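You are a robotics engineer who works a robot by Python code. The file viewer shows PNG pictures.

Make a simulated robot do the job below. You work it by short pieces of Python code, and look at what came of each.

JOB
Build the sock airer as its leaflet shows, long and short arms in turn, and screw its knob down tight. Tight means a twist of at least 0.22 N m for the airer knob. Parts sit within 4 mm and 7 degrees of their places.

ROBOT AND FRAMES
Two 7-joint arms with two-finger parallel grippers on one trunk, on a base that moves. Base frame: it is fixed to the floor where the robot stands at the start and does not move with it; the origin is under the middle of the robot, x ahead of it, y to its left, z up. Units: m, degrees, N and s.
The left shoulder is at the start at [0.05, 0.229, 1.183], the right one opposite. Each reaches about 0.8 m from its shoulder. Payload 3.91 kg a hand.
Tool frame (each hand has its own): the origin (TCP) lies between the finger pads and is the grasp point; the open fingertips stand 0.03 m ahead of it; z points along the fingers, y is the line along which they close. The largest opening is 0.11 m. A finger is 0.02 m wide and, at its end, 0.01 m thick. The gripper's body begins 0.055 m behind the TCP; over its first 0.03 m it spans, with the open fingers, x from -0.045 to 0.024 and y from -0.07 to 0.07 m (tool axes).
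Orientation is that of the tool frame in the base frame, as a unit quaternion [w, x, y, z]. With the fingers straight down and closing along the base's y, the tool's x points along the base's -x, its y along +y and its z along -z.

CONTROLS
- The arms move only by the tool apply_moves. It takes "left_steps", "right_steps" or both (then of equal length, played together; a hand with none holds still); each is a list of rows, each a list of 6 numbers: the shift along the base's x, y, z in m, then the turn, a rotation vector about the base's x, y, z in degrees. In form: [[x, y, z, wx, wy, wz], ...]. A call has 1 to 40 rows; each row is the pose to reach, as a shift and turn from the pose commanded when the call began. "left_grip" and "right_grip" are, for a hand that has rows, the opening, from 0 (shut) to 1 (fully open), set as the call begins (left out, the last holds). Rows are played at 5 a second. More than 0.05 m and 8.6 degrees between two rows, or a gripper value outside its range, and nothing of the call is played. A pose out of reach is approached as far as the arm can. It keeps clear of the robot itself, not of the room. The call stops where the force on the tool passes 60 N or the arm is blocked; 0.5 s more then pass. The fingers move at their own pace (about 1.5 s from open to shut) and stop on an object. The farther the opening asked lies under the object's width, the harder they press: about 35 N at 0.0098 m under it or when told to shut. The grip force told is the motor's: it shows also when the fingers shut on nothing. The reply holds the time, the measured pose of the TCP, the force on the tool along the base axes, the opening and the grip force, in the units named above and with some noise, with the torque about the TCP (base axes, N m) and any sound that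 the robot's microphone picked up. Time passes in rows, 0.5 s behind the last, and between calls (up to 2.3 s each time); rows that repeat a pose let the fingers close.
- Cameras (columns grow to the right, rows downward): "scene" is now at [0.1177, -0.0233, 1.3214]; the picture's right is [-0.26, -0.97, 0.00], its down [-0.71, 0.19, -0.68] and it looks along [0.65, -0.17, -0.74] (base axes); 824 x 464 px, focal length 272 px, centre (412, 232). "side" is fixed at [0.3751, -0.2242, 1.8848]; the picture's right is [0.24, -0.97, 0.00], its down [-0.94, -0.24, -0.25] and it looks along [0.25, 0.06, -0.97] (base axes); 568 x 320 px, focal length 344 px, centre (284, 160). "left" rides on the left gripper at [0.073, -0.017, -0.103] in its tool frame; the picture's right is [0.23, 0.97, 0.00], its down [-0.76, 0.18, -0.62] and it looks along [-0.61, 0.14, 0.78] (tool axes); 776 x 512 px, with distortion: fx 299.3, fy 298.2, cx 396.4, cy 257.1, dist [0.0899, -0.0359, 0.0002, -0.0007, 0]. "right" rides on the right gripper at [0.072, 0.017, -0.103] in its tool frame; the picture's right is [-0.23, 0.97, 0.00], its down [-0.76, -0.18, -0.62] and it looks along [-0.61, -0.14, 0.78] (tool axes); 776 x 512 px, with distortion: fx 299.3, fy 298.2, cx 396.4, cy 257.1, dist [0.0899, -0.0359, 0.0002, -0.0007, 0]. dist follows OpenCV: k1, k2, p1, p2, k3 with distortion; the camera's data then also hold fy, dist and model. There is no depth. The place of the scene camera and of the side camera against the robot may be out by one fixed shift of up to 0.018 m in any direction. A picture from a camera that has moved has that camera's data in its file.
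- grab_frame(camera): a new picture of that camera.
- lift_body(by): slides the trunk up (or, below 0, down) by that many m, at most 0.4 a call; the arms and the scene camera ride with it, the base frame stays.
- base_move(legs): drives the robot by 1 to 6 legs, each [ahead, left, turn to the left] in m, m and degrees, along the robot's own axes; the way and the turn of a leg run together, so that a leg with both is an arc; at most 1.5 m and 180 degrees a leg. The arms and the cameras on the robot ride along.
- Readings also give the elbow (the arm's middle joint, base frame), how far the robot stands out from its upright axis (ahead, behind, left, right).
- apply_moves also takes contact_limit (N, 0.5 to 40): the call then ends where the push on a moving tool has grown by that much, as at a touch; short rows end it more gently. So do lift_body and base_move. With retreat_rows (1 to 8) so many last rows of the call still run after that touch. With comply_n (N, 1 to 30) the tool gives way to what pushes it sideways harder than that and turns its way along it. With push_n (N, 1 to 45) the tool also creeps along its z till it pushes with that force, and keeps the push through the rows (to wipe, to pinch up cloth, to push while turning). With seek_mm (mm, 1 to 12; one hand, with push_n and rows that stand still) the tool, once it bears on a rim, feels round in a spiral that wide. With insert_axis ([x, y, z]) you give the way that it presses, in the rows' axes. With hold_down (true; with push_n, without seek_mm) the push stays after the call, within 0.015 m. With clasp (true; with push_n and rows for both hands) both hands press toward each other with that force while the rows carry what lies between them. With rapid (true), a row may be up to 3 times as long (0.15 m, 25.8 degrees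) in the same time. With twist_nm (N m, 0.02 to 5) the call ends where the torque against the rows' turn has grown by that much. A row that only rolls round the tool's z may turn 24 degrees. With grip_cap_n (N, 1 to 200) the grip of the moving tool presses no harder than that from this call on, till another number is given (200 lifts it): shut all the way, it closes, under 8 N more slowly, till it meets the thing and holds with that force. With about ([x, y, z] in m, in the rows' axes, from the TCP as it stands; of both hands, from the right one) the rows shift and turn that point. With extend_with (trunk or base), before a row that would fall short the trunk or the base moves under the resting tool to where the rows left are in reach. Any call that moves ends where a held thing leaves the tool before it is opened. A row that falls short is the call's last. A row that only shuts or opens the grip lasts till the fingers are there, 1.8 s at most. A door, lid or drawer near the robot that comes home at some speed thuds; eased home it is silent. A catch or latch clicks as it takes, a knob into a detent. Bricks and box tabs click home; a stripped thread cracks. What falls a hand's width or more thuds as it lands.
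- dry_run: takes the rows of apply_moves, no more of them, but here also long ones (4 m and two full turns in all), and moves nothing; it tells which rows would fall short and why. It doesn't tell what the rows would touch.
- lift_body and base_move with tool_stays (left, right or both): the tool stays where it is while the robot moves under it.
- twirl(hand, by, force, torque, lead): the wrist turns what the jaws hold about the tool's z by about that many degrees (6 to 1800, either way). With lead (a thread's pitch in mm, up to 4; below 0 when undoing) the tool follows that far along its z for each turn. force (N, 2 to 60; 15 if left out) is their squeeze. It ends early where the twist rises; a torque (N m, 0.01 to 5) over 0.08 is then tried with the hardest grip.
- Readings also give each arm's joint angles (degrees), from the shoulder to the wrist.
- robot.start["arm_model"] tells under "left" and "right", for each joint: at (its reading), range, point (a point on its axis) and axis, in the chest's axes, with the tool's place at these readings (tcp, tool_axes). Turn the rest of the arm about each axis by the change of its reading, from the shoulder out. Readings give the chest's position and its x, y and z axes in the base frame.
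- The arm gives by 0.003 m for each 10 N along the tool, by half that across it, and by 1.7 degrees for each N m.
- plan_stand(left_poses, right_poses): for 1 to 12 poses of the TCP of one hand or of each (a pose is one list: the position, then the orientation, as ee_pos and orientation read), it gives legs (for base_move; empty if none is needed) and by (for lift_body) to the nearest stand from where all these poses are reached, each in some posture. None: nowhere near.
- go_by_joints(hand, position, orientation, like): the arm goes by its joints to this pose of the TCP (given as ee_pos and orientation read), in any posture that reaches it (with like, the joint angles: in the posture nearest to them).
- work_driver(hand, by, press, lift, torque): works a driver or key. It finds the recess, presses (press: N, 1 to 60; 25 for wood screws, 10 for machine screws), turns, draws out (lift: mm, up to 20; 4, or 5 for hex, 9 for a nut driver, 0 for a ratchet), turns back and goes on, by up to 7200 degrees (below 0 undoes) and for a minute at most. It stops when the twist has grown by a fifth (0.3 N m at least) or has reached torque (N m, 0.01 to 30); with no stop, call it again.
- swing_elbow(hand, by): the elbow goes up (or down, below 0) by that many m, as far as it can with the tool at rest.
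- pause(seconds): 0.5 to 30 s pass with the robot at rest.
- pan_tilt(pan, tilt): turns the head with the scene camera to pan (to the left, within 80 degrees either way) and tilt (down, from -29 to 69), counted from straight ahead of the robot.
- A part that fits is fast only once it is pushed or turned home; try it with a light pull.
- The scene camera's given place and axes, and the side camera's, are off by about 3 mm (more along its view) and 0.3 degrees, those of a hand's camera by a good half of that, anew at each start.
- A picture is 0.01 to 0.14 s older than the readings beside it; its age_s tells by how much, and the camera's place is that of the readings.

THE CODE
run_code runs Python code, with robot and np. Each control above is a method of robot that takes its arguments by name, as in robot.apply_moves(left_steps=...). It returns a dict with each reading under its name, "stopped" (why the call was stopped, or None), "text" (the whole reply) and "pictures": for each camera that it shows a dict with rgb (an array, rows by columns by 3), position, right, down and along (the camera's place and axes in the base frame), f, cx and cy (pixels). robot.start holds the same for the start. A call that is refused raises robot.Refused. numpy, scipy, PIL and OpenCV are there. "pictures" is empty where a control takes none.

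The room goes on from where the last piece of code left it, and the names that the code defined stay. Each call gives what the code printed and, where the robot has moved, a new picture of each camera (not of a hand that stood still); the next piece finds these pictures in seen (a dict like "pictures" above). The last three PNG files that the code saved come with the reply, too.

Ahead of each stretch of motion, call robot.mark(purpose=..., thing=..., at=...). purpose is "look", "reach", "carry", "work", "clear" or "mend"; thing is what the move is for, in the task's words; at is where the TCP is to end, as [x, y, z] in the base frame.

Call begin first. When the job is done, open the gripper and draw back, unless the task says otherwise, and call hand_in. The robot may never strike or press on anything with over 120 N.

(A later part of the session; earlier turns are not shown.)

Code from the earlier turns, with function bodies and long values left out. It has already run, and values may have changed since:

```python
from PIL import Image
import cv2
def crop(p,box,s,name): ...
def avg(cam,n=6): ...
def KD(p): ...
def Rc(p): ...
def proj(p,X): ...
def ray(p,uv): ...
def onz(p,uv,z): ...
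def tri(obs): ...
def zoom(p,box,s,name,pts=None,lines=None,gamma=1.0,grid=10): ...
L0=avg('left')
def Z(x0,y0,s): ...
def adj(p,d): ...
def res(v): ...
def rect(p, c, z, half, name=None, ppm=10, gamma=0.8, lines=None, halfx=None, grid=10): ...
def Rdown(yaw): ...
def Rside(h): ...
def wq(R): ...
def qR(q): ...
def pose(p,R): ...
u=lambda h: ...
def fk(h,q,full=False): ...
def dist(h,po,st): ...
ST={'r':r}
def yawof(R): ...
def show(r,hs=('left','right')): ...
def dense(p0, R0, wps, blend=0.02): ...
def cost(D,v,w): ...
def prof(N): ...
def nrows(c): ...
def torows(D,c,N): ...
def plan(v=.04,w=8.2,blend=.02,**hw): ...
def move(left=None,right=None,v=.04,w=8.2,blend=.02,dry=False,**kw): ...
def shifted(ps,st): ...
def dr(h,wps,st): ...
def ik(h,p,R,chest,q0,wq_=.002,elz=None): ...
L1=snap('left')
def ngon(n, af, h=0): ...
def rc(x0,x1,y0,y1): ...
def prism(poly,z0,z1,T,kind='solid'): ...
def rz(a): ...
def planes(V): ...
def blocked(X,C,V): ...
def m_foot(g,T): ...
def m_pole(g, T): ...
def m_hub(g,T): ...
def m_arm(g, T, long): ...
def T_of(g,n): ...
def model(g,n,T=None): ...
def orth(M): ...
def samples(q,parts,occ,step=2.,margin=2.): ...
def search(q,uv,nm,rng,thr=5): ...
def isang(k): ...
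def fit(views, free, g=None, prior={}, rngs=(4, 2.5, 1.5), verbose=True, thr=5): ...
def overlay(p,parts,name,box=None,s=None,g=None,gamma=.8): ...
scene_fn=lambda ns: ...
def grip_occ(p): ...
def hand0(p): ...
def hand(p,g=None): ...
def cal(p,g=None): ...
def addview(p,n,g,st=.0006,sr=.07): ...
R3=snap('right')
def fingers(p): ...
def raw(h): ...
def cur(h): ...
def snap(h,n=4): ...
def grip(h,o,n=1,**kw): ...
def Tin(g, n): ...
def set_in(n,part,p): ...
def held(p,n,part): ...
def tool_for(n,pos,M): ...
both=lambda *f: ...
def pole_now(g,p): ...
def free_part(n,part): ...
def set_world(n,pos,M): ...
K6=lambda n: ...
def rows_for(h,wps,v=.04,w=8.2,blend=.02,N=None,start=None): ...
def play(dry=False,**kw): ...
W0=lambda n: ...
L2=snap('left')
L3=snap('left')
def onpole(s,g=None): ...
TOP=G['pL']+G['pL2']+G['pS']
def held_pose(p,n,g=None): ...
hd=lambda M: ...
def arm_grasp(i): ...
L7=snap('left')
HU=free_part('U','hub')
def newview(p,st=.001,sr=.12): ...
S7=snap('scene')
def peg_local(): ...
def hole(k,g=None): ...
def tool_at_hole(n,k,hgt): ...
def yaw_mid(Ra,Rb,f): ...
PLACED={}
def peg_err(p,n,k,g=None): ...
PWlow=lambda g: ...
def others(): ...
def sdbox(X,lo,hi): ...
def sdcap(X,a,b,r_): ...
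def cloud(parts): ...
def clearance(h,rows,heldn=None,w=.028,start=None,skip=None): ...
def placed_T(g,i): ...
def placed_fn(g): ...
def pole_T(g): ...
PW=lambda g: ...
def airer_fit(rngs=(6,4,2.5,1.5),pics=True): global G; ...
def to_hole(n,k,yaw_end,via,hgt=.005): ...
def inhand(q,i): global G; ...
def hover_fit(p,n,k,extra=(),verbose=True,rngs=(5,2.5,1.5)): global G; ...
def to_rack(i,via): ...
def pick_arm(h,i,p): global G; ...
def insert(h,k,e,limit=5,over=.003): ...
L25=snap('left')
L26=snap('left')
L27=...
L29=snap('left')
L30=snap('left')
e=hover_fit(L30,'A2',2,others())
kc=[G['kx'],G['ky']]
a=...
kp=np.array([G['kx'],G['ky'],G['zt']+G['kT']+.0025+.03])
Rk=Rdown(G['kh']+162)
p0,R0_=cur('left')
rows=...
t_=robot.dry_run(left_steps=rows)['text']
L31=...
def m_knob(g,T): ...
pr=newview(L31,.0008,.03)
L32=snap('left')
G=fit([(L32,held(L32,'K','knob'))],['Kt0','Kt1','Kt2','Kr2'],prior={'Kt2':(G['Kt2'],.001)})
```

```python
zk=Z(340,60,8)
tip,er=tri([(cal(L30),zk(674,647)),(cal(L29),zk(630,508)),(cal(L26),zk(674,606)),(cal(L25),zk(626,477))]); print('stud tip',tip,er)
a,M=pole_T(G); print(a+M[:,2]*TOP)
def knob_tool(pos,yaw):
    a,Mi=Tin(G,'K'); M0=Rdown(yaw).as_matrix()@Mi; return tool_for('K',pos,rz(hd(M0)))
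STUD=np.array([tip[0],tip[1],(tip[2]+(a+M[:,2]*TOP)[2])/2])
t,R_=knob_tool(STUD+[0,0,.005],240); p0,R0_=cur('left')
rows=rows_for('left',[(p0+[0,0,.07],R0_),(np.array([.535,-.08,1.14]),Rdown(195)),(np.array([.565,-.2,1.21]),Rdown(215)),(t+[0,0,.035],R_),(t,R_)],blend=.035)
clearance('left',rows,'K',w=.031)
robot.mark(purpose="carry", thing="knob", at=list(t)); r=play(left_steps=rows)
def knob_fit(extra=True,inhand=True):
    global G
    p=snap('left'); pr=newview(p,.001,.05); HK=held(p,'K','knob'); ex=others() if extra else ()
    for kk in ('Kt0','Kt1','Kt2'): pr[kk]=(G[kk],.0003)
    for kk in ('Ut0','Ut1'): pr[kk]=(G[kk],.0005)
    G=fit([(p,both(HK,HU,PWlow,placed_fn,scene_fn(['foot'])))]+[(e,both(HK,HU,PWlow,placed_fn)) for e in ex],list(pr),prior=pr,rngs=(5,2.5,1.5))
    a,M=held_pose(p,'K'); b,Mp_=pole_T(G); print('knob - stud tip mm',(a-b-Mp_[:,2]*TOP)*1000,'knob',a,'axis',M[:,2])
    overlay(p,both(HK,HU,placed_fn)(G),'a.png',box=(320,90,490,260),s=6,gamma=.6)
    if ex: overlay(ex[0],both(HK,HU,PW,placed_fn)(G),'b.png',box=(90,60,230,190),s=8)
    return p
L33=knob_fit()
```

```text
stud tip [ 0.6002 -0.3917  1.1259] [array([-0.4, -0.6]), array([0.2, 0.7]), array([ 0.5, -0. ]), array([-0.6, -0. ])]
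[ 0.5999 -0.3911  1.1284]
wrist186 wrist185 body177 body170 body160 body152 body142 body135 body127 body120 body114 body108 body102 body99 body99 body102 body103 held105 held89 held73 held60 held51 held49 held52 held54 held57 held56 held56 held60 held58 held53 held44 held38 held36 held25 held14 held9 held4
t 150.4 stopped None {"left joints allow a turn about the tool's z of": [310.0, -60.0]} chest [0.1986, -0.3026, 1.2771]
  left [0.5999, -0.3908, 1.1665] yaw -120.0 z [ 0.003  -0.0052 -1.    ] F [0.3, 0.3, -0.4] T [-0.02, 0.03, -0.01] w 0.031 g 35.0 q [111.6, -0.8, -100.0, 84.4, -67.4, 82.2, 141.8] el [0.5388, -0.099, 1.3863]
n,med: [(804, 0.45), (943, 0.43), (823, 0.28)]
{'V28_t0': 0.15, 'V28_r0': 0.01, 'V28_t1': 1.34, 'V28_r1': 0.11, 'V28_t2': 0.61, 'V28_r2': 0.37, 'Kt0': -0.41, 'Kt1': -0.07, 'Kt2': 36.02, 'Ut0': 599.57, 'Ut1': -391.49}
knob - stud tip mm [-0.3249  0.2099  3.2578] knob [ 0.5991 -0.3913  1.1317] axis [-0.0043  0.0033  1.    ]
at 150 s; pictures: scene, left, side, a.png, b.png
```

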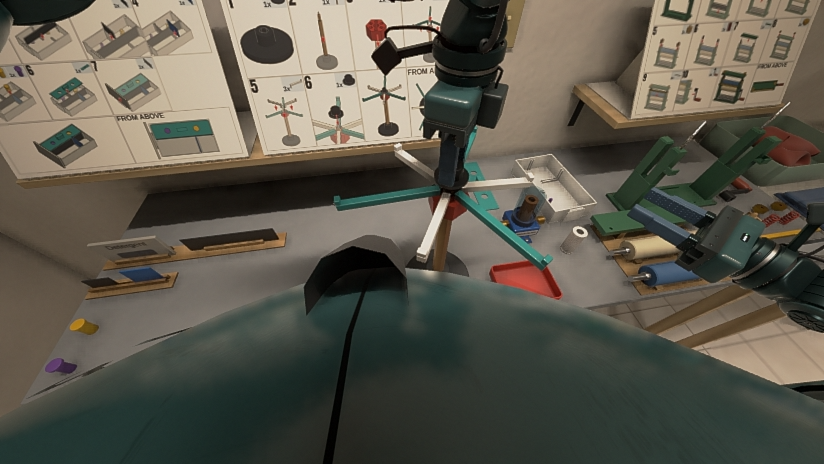

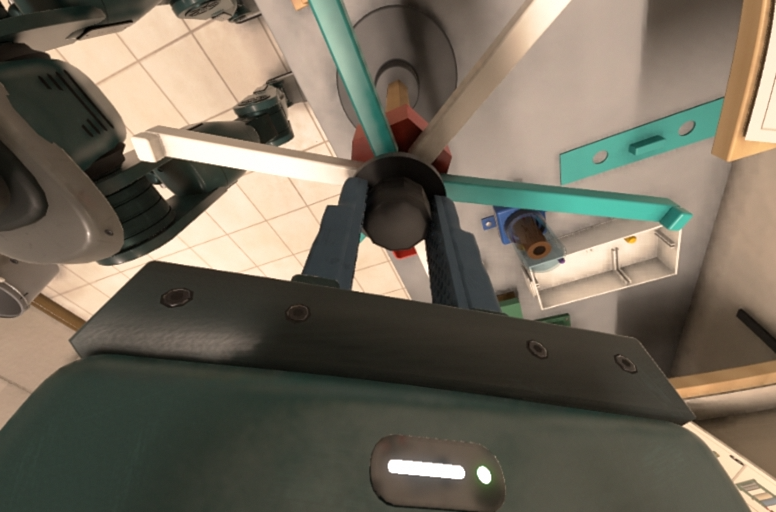

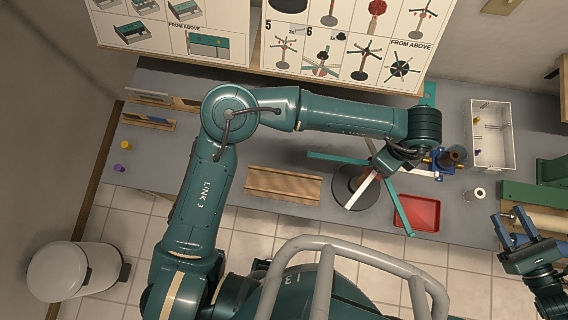

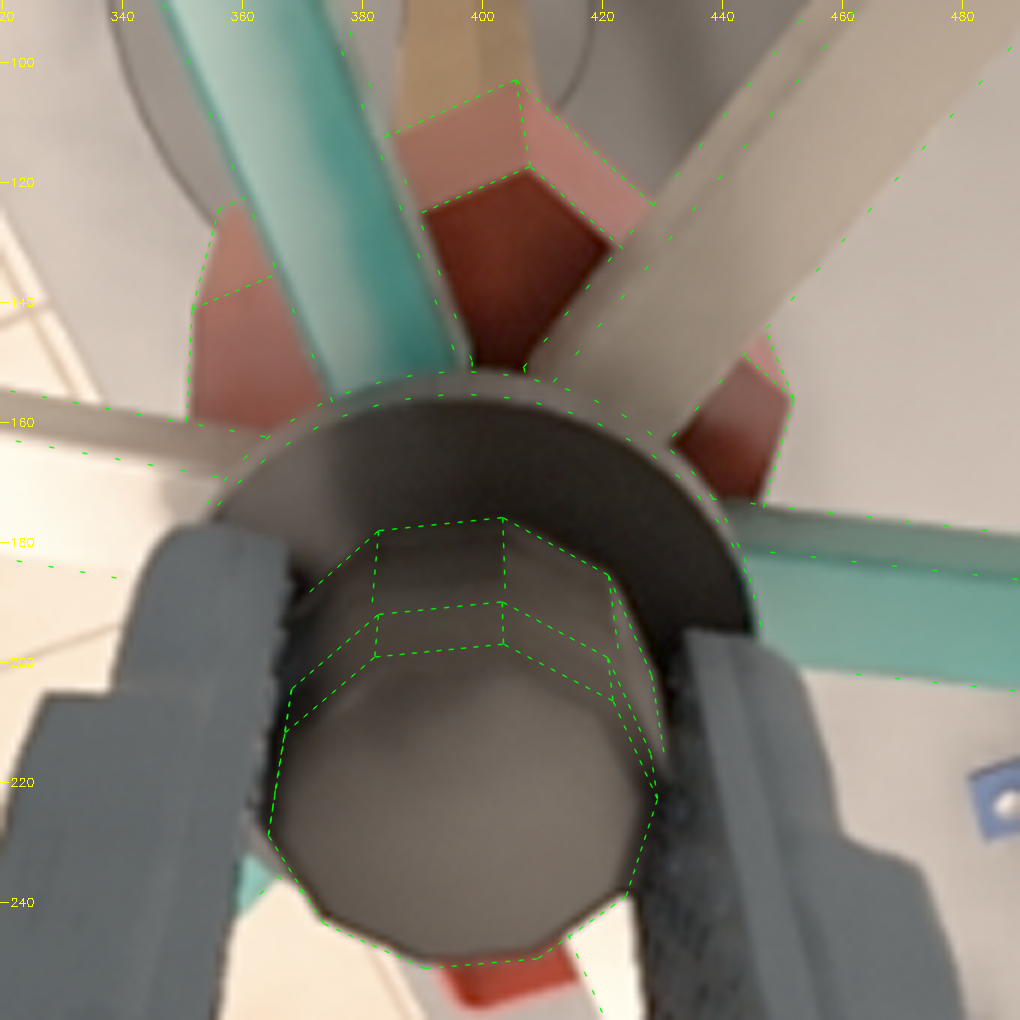

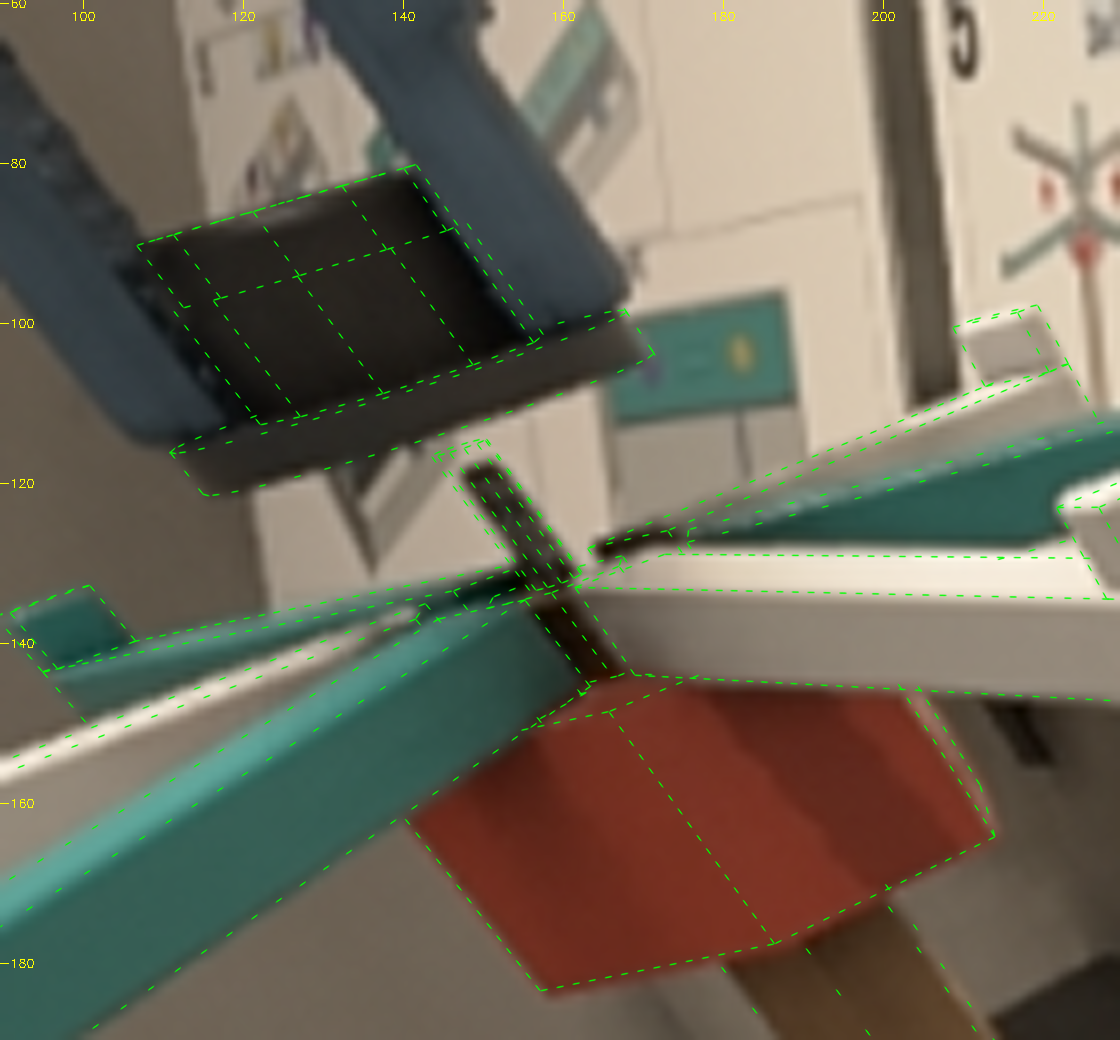

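```python
G['pS']=.0138; TOP=G['pL']+G['pL2']+G['pS']
robot.mark(purpose="carry", thing="knob", at=list(raw('left')[0]-[0,0,.012]))
r=show(robot.apply_moves(left_steps=[[.0007,-.0003,-z,0,0,0] for z in np.arange(.002,.0201,.002)],contact_limit=4),['left'])
L34=knob_fit()
```

```text
t 152.8 stopped stopped in row 10 (left hand): the force on the tool changed by as much as was asked; the commanded pose now lies on the row's line, as far along as the tool got {"left joints allow a turn about the tool's z of": [310.0, -60.0], 'stopped in row 10 (left hand)': "the force on the tool changed by as much as was asked; the commanded pose now lies on the row's line, as far along as the tool got"} chest [0.1984, -0.3026, 1.2771]
  left [0.6016, -0.391, 1.1525] yaw -120.2 z [-0.0052 -0.003  -1.    ] F [0.3, 0.6, 0.4] T [0.03, 0.06, -0.02] w 0.031 g 35.0 q [110.2, -1.1, -101.1, 84.2, -68.3, 81.2, 141.6] el [0.543, -0.0993, 1.381]
n,med: [(820, 0.42), (948, 0.47), (798, 0.27)]
{'V29_t0': 0.21, 'V29_r0': 0.07, 'V29_t1': 0.81, 'V29_r1': 0.08, 'V29_t2': 1.11, 'V29_r2': 0.39, 'Kt0': -0.48, 'Kt1': -0.04, 'Kt2': 36.24, 'Ut0': 600.88, 'Ut1': -391.14}
knob - stud tip mm [ 0.5183 -0.2961 -8.6347] knob [ 0.6016 -0.3914  1.1176] axis [ 0.0018 -0.0008  1.    ]
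at 153 s; pictures: scene, left, side, a.png, b.png
```

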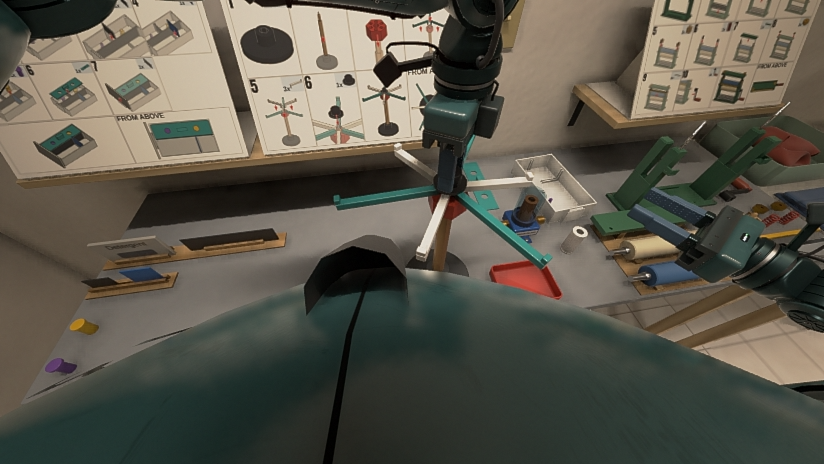

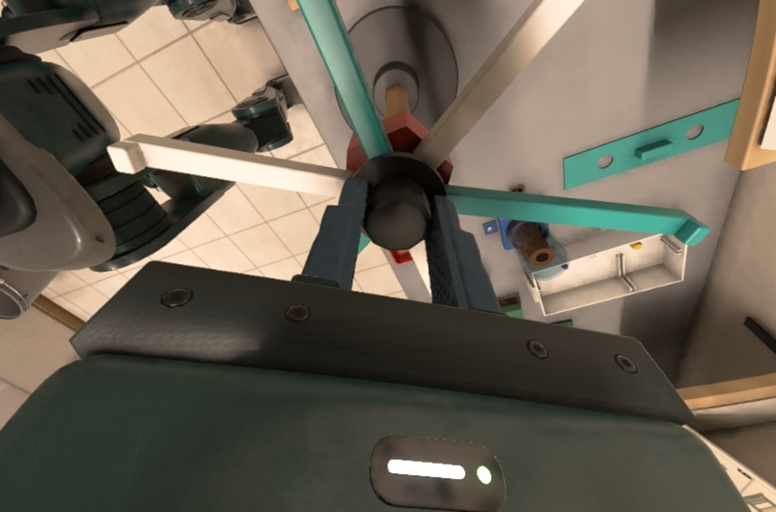

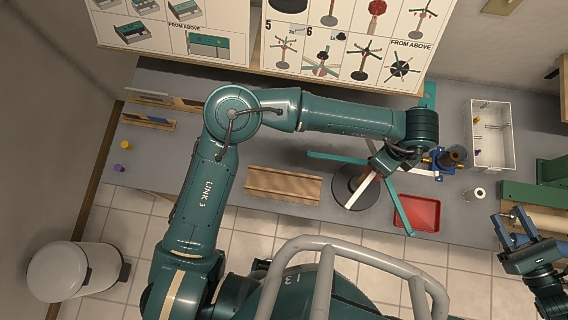

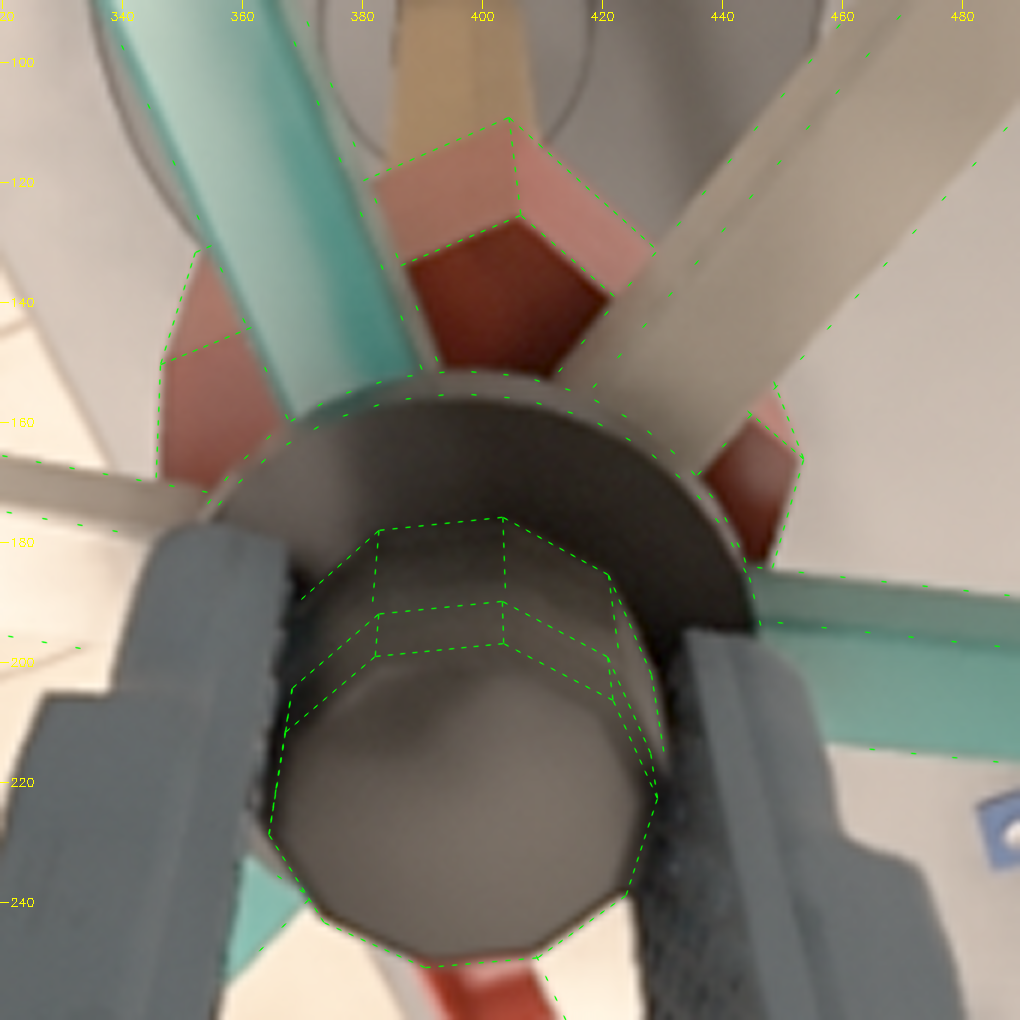

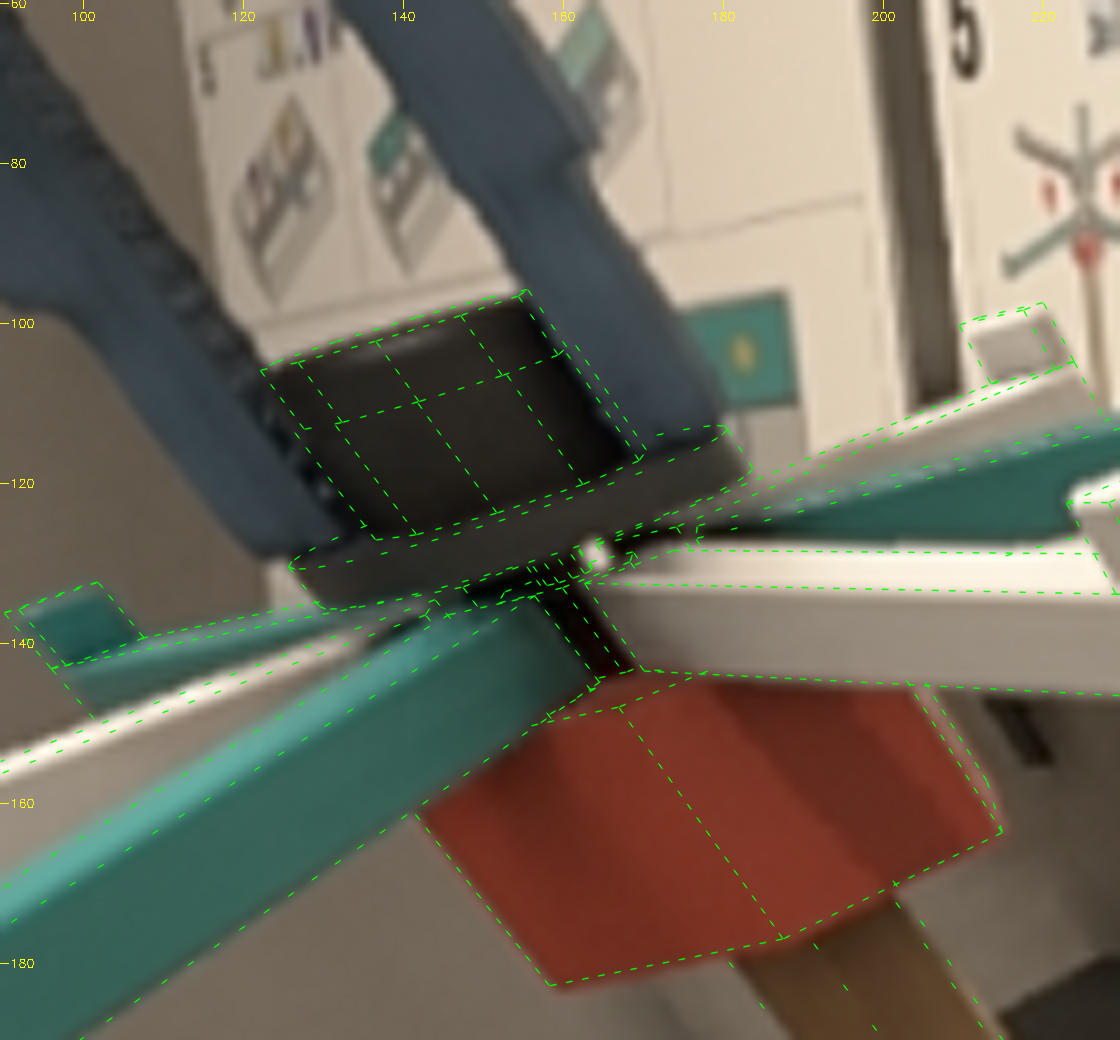

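```python
robot.mark(purpose="work", thing="knob", at=list(raw('left')[0]-[0,0,.005]))
angs=[8,24]+list(np.linspace(46,282,12))+[296]
rows=[[0,0,0,0,0,-float(a)] for a in angs]
print(robot.dry_run(left_steps=rows)['text'])
r=show(robot.apply_moves(left_steps=rows,push_n=5,twist_nm=.12),['left'])
L35=knob_fit()
```

```text
every row is in reach
t 156.4 stopped None {"left joints allow a turn about the tool's z of": [20.0, -350.0]} chest [0.1982, -0.3026, 1.2771]
  left [0.6016, -0.3918, 1.153] yaw -55.8 z [-0.001  -0.0062 -1.    ] F [-0.7, 0.1, 4.3] T [0.03, 0.09, 0.02] w 0.031 g 35.0 q [95.8, -0.3, -84.9, 84.3, -84.6, 95.3, -150.7] el [0.5579, -0.0989, 1.3109]
n,med: [(470, 0.68), (783, 0.74), (613, 0.75)]
{'V30_t0': 0.67, 'V30_r0': 0.06, 'V30_t1': 0.74, 'V30_r1': -0.04, 'V30_t2': 0.16, 'V30_r2': 0.08, 'Kt0': -0.48, 'Kt1': -0.04, 'Kt2': 36.23, 'Ut0': 601.22, 'Ut1': -390.14}
knob - stud tip mm [ 0.8078 -1.6991 -9.5286] knob [ 0.6023 -0.3915  1.1167] axis [0.0014 0.0006 1.    ]
at 156 s; pictures: scene, left, side, a.png, b.png
```

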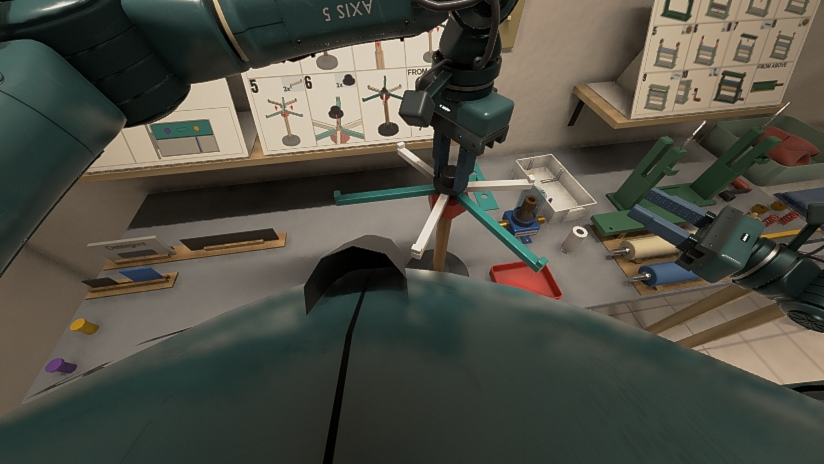

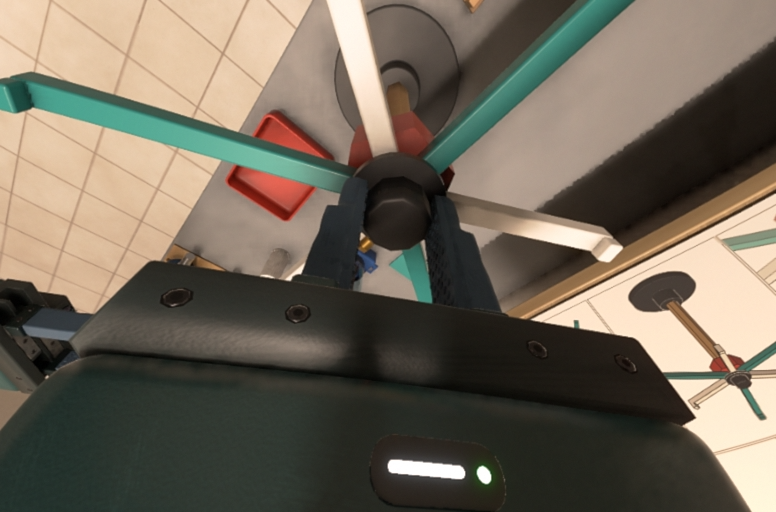

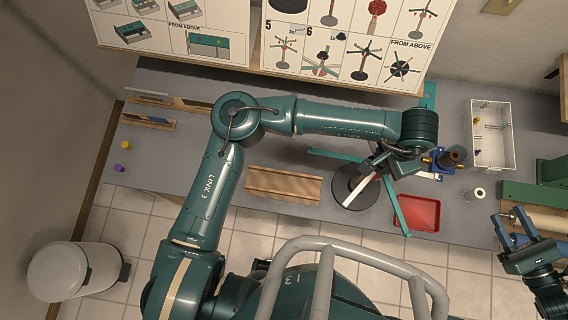

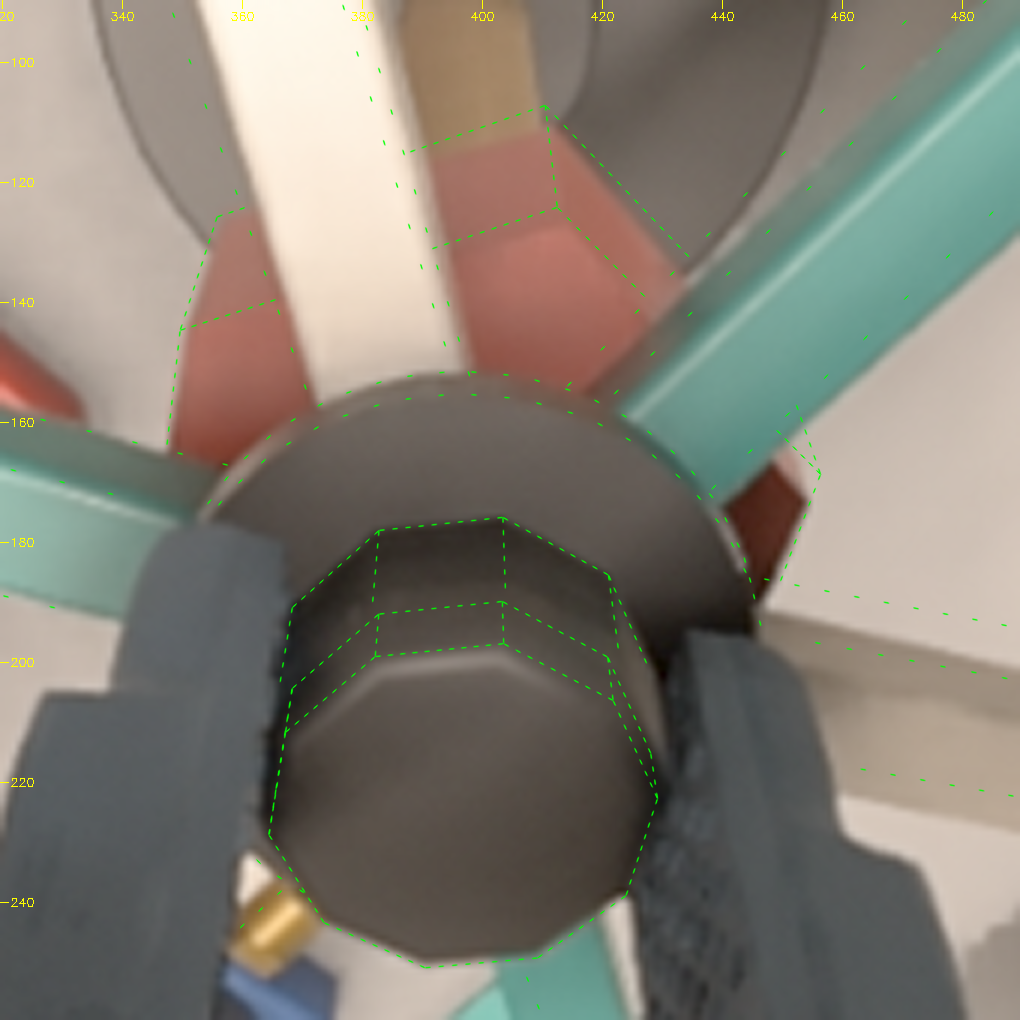

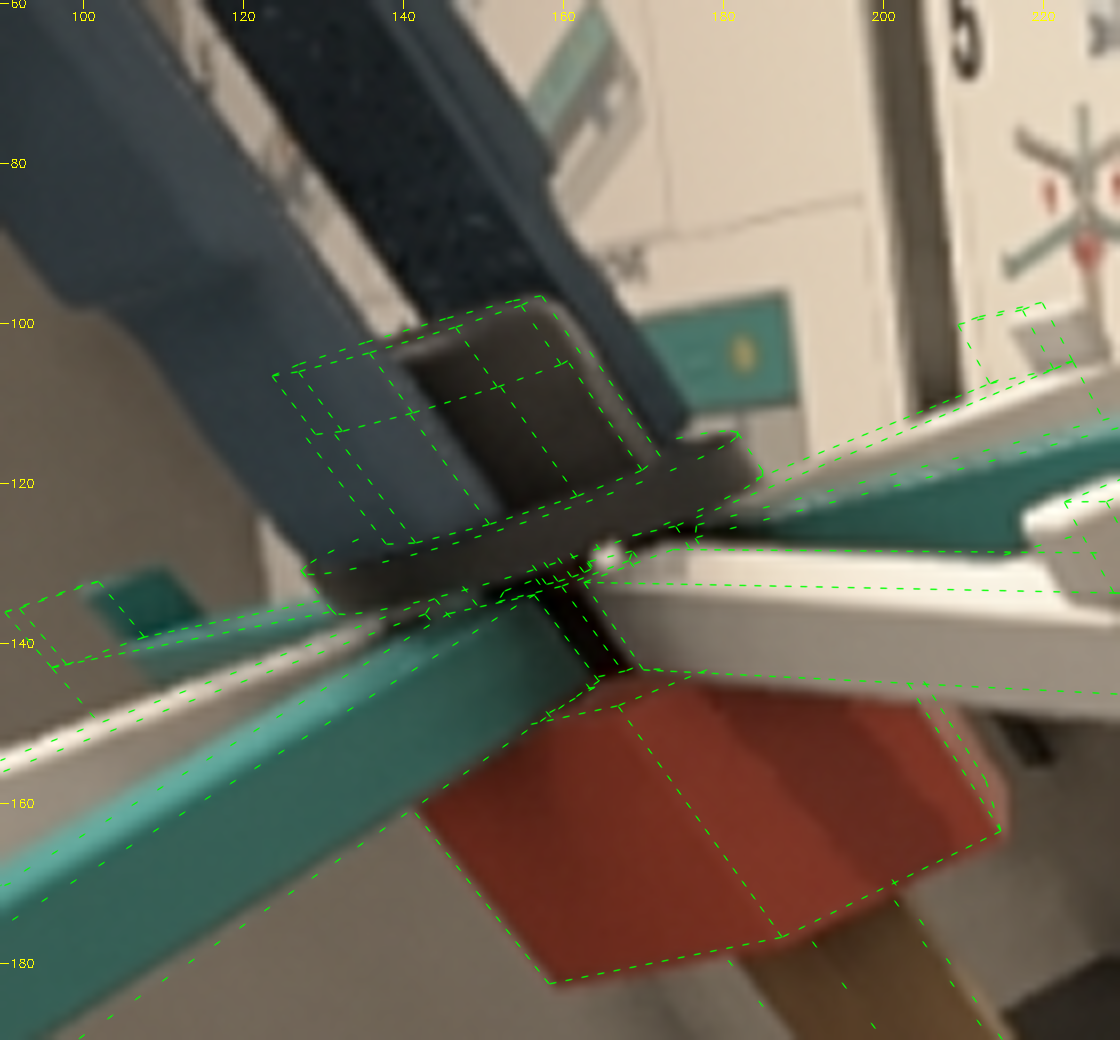

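```python
G['Ur2']-=3; G['Ut1']=-.3913
KN=held(L35,'K','knob'); a_,b_=others(); d_=snap('side'); d_['id']='D0'; fn=both(KN,HU,PWlow,placed_fn)
pr={k:(0,.001 if k[-2]=='t' else .1) for k in K6(L35['id'])}
G=fit([(a_,fn),(b_,fn),(L35,both(fn,scene_fn(['foot'])))],list(pr)+['Ut0','Ut1','Ur0','Ur1','Ur2','fh']+[f'{c}{i}h' for i in PLACED for c in 'de'],prior={**pr,'fh':(G['fh']-3,1.)},rngs=(6,4,2.5,1.5))
print('knob',held_pose(L35,'K')[0])
H_=G['fh']+30; a,M=pole_T(G); pc=a+M[:,2]*(.94-a[2]); Rr=Rside(H_); print(pc,H_)
rows=rows_for('right',[(pc-.17*u(H_)+[0,0,.01],Rr),(pc-.012*u(H_),Rr)],blend=.04,v=.035)
clearance('right',rows,w=.049); play(dry=True,right_steps=rows)
print(ik('right',pc-.012*u(H_),Rr,np.array(ST['r']['chest position']),ST['r']['right_joint angles']))
```

```text
n,med: [(904, 0.42), (758, 0.27), (779, 0.31)]
{'V30_t0': 0.69, 'V30_t1': 0.65, 'V30_t2': 0.0, 'V30_r0': 0.07, 'V30_r1': -0.04, 'V30_r2': -0.02, 'Ut0': 601.59, 'Ut1': -391.68, 'Ur0': 0.18, 'Ur1': 1.07, 'Ur2': -3.12, 'fh': 31.56, 'd1h': 2.98, 'e1h': 0.16, 'd4h': 2.23, 'e4h': -0.14, 'd5h': 3.21, 'e5h': 0.07, 'd6h': 2.45, 'e6h': -0.32, 'd3h': 1.8, 'e3h': 0.2, 'd2h': 3.05, 'e2h': -0.31}
knob [ 0.6023 -0.3916  1.1166]
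[ 0.6006 -0.3915  0.94  ] 61.56376198295811
fing149 fing146 fing138 fing131 fing124 fing120 fing117 fing117 fing118 fing121 fing121 fing124 fing128 fing131 fing119 fing105 fing89 fing73 fing58 fing43 fing28 fing16 fing14 fing14 fing14 fing14
13 rows: every row is in reach
(array([  31.8218,   53.5452,  -82.7874,   99.4007,   36.136 ,   31.7532,
       -172.    ]), np.float64(0.043926743661809355), array([ 0.3559, -0.7691,  1.1083]))
at 156 s; pictures: scene, side
```

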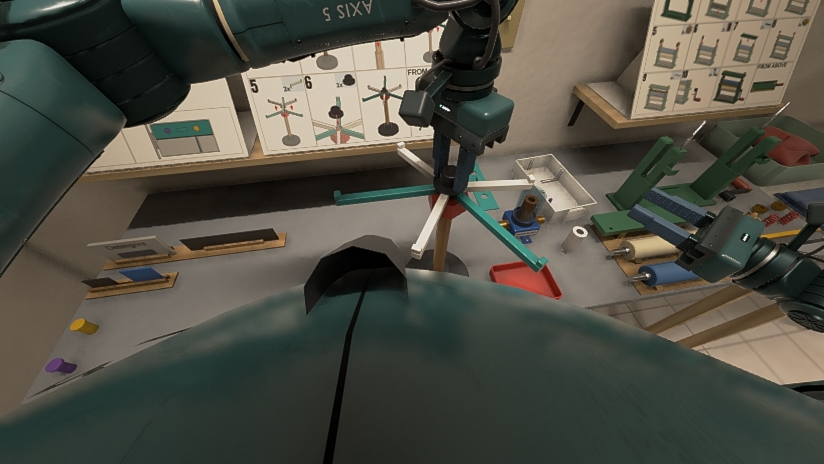

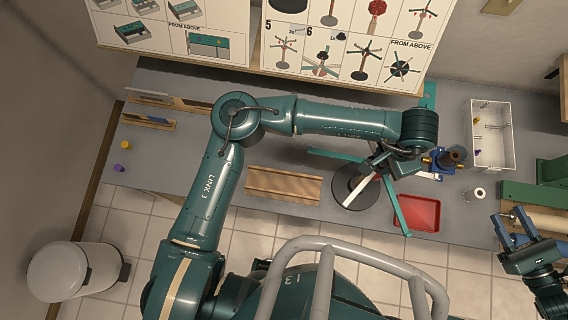

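```python
robot.mark(purpose="reach", thing="pole", at=list(pc-.012*u(H_)))
r=play(right_steps=rows)
R10=snap('right'); S9=snap('scene'); pr=newview(R10,.001,.1)
G=fit([(R10,PWlow)],list(pr),prior=pr,rngs=(6,3,1.5))
t,Rm=hand(R10,G); print('pole in tool',Rm.T@(pc-t))
overlay(R10,both(PW,placed_fn)(G),'a.png',box=(250,0,550,320),s=3)
```

```text
t 159.4 stopped None {"right joints allow a turn about the tool's z of": [360.0, -70.0]} chest [0.1982, -0.3026, 1.2773]
  right [0.5961, -0.4014, 0.9406] yaw 30.8 z [0.4759 0.8795 0.0012] F [0.2, -0.2, -0.1] T [-0.03, 0.05, 0.0] w 0.049 g 0.1 q [27.4, 53.0, -76.9, 99.1, 29.4, 30.5, -167.0] el [0.3477, -0.7689, 1.1015]
n,med: [(59, 0.13)]
{'V31_t0': 0.54, 'V31_r0': 0.01, 'V31_t1': 0.71, 'V31_r1': 0.03, 'V31_t2': -0.0, 'V31_r2': 0.0}
pole in tool [-0.      0.0003  0.0106]
at 159 s; pictures: scene, right, side, a.png
```

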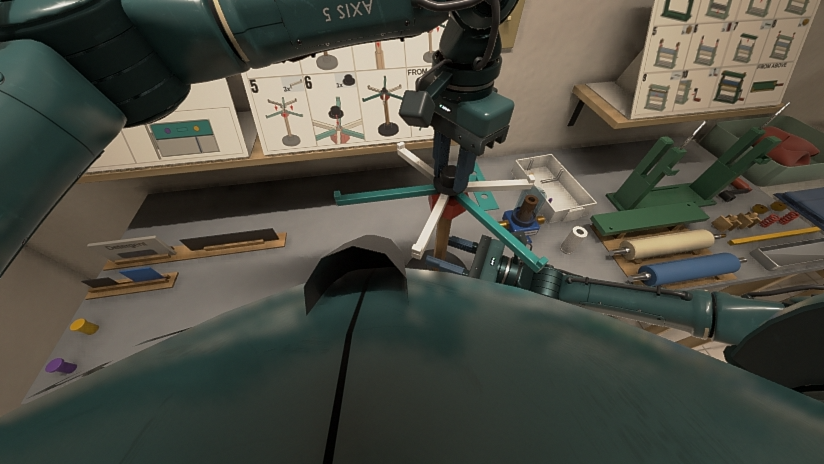

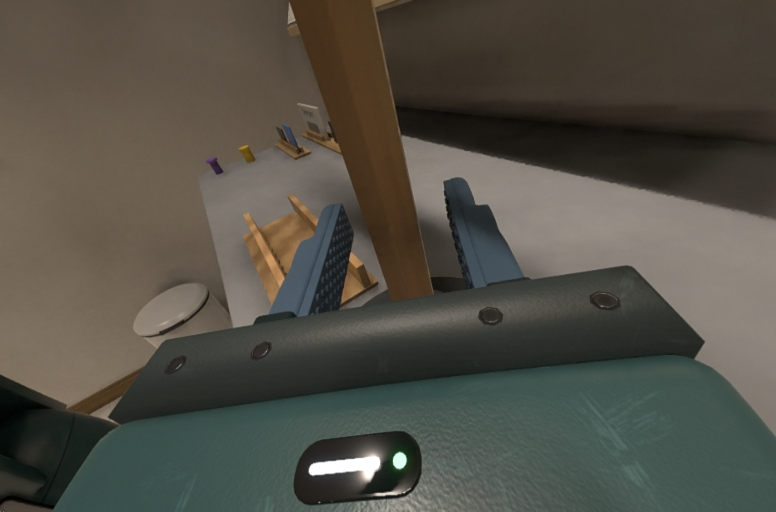

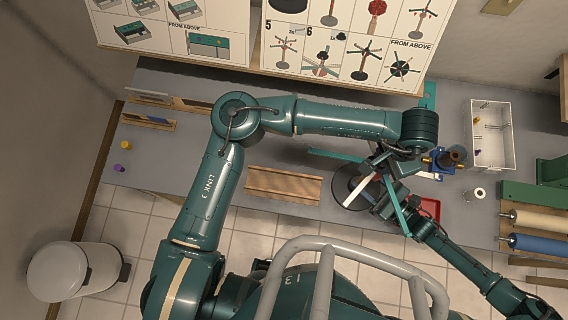

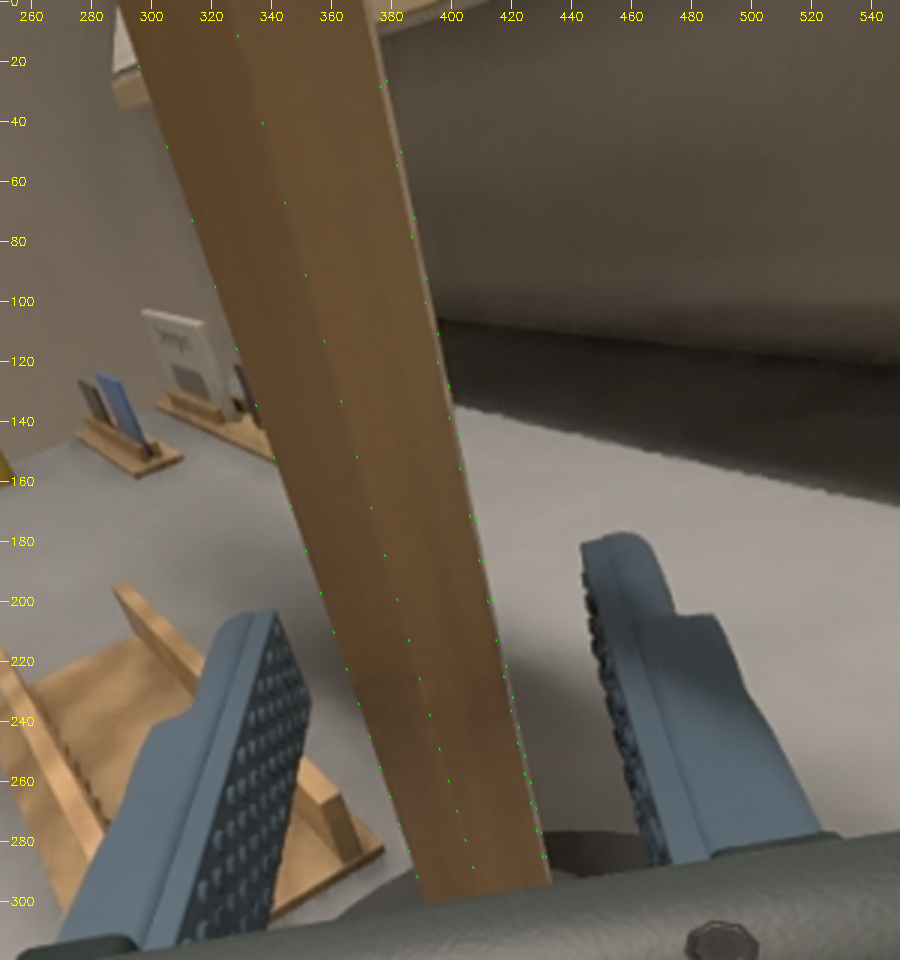

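```python
r=grip('right',0)
robot.mark(purpose="work", thing="knob", at=list(raw('left')[0]-[0,0,.004]))
r=show(robot.twirl(hand='left',by=720,force=20,torque=.33,lead=1.0))
def knob_height():
    global G
    p=snap('left'); b=snap('scene'); b.update({k:S7[k] for k in('position','right','down','along','id')})
    def KO(g):
        a,M=pole_T(g); return model(g,'knob',(a+M[:,2]*(g['pL']+g['hH']+g['aH']+g['kgap'])+[g['kdx'],g['kdy'],0],rz(g['kkh'])))[:1]
    for k,v in (('kgap',.003),('kdx',0.),('kdy',0.),('kkh',0.)): G.setdefault(k,v)
    pr=newview(p,.001,.08); fn=both(KO,HU,PWlow,placed_fn); pr.update({'kdx':(0,.0002),'kdy':(0,.0002)})
    G=fit([(p,both(fn,scene_fn(['foot']))),(b,fn)],list(pr)+['kgap','Ut0','Ut1','Ur0','Ur1','Ur2']+[f'd{i}h' for i in PLACED],prior=pr,rngs=(7,4,2.5,1.5))
    overlay(p,fn(G),'a.png',box=(320,90,490,260),s=6,gamma=.6); overlay(b,fn(G),'b.png',box=(410,150,490,230),s=12,gamma=.6)
    return p,b
_=knob_height()
```

```text
t 160.2 stopped None {'left_mean force': [-0.78, 0.06, 4.31], 'right_mean force': [0.01, 0.58, -0.23], "right joints allow a turn about the tool's z of": [360.0, -70.0]} chest [0.1982, -0.3025, 1.2773]
  right [0.5956, -0.4015, 0.9411] yaw 30.9 z [0.4732 0.881  0.0024] F [-0.1, 2.0, 1.3] T [0.07, 0.06, 0.02] w 0.0212 g 34.8 q [27.3, 53.1, -76.8, 99.2, 29.5, 30.5, -167.1] el [0.3445, -0.7673, 1.1011]
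t 191.9 stopped None {'left_mean force': [0.12, -0.25, -0.07], 'right_mean force': [-2.49, 1.07, -0.05], 'fingers rolled': 720.0, 'strokes': 5} chest [0.1984, -0.3026, 1.2773]
  left [0.6025, -0.3911, 1.1512] yaw -56.6 z [-0.0027 -0.0008 -1.    ] F [-0.2, 0.0, 0.6] T [-0.04, -0.02, -0.02] w 0.048 g 0.0 q [94.4, -0.6, -83.5, 83.9, -86.1, 96.8, -151.7] el [0.5566, -0.0953, 1.3039]
  right [0.5957, -0.4033, 0.9403] yaw 165.8 z [ 0.477   0.8789 -0.0005] F [-2.1, 1.0, 0.8] T [0.08, 0.04, 0.1] w 0.0211 g 34.7 q [27.0, 53.1, -76.5, 99.5, 29.8, 30.2, -167.2] el [0.3444, -0.7668, 1.0997]
n,med: [(780, 0.34), (731, 0.26)]
{'V32_t0': 0.28, 'V32_r0': -0.08, 'V32_t1': 0.92, 'V32_r1': -0.01, 'V32_t2': -0.4, 'V32_r2': -0.01, 'kdx': 0.23, 'kdy': 0.03, 'kgap': 1.98, 'Ut0': 601.94, 'Ut1': -391.47, 'Ur0': 0.07, 'Ur1': 0.86, 'Ur2': -3.08, 'd1h': 2.78, 'd4h': 4.27, 'd5h': 2.98, 'd6h': 2.7, 'd3h': 1.97, 'd2h': 3.62}
at 192 s; pictures: scene, right, left, side, a.png, b.png
```

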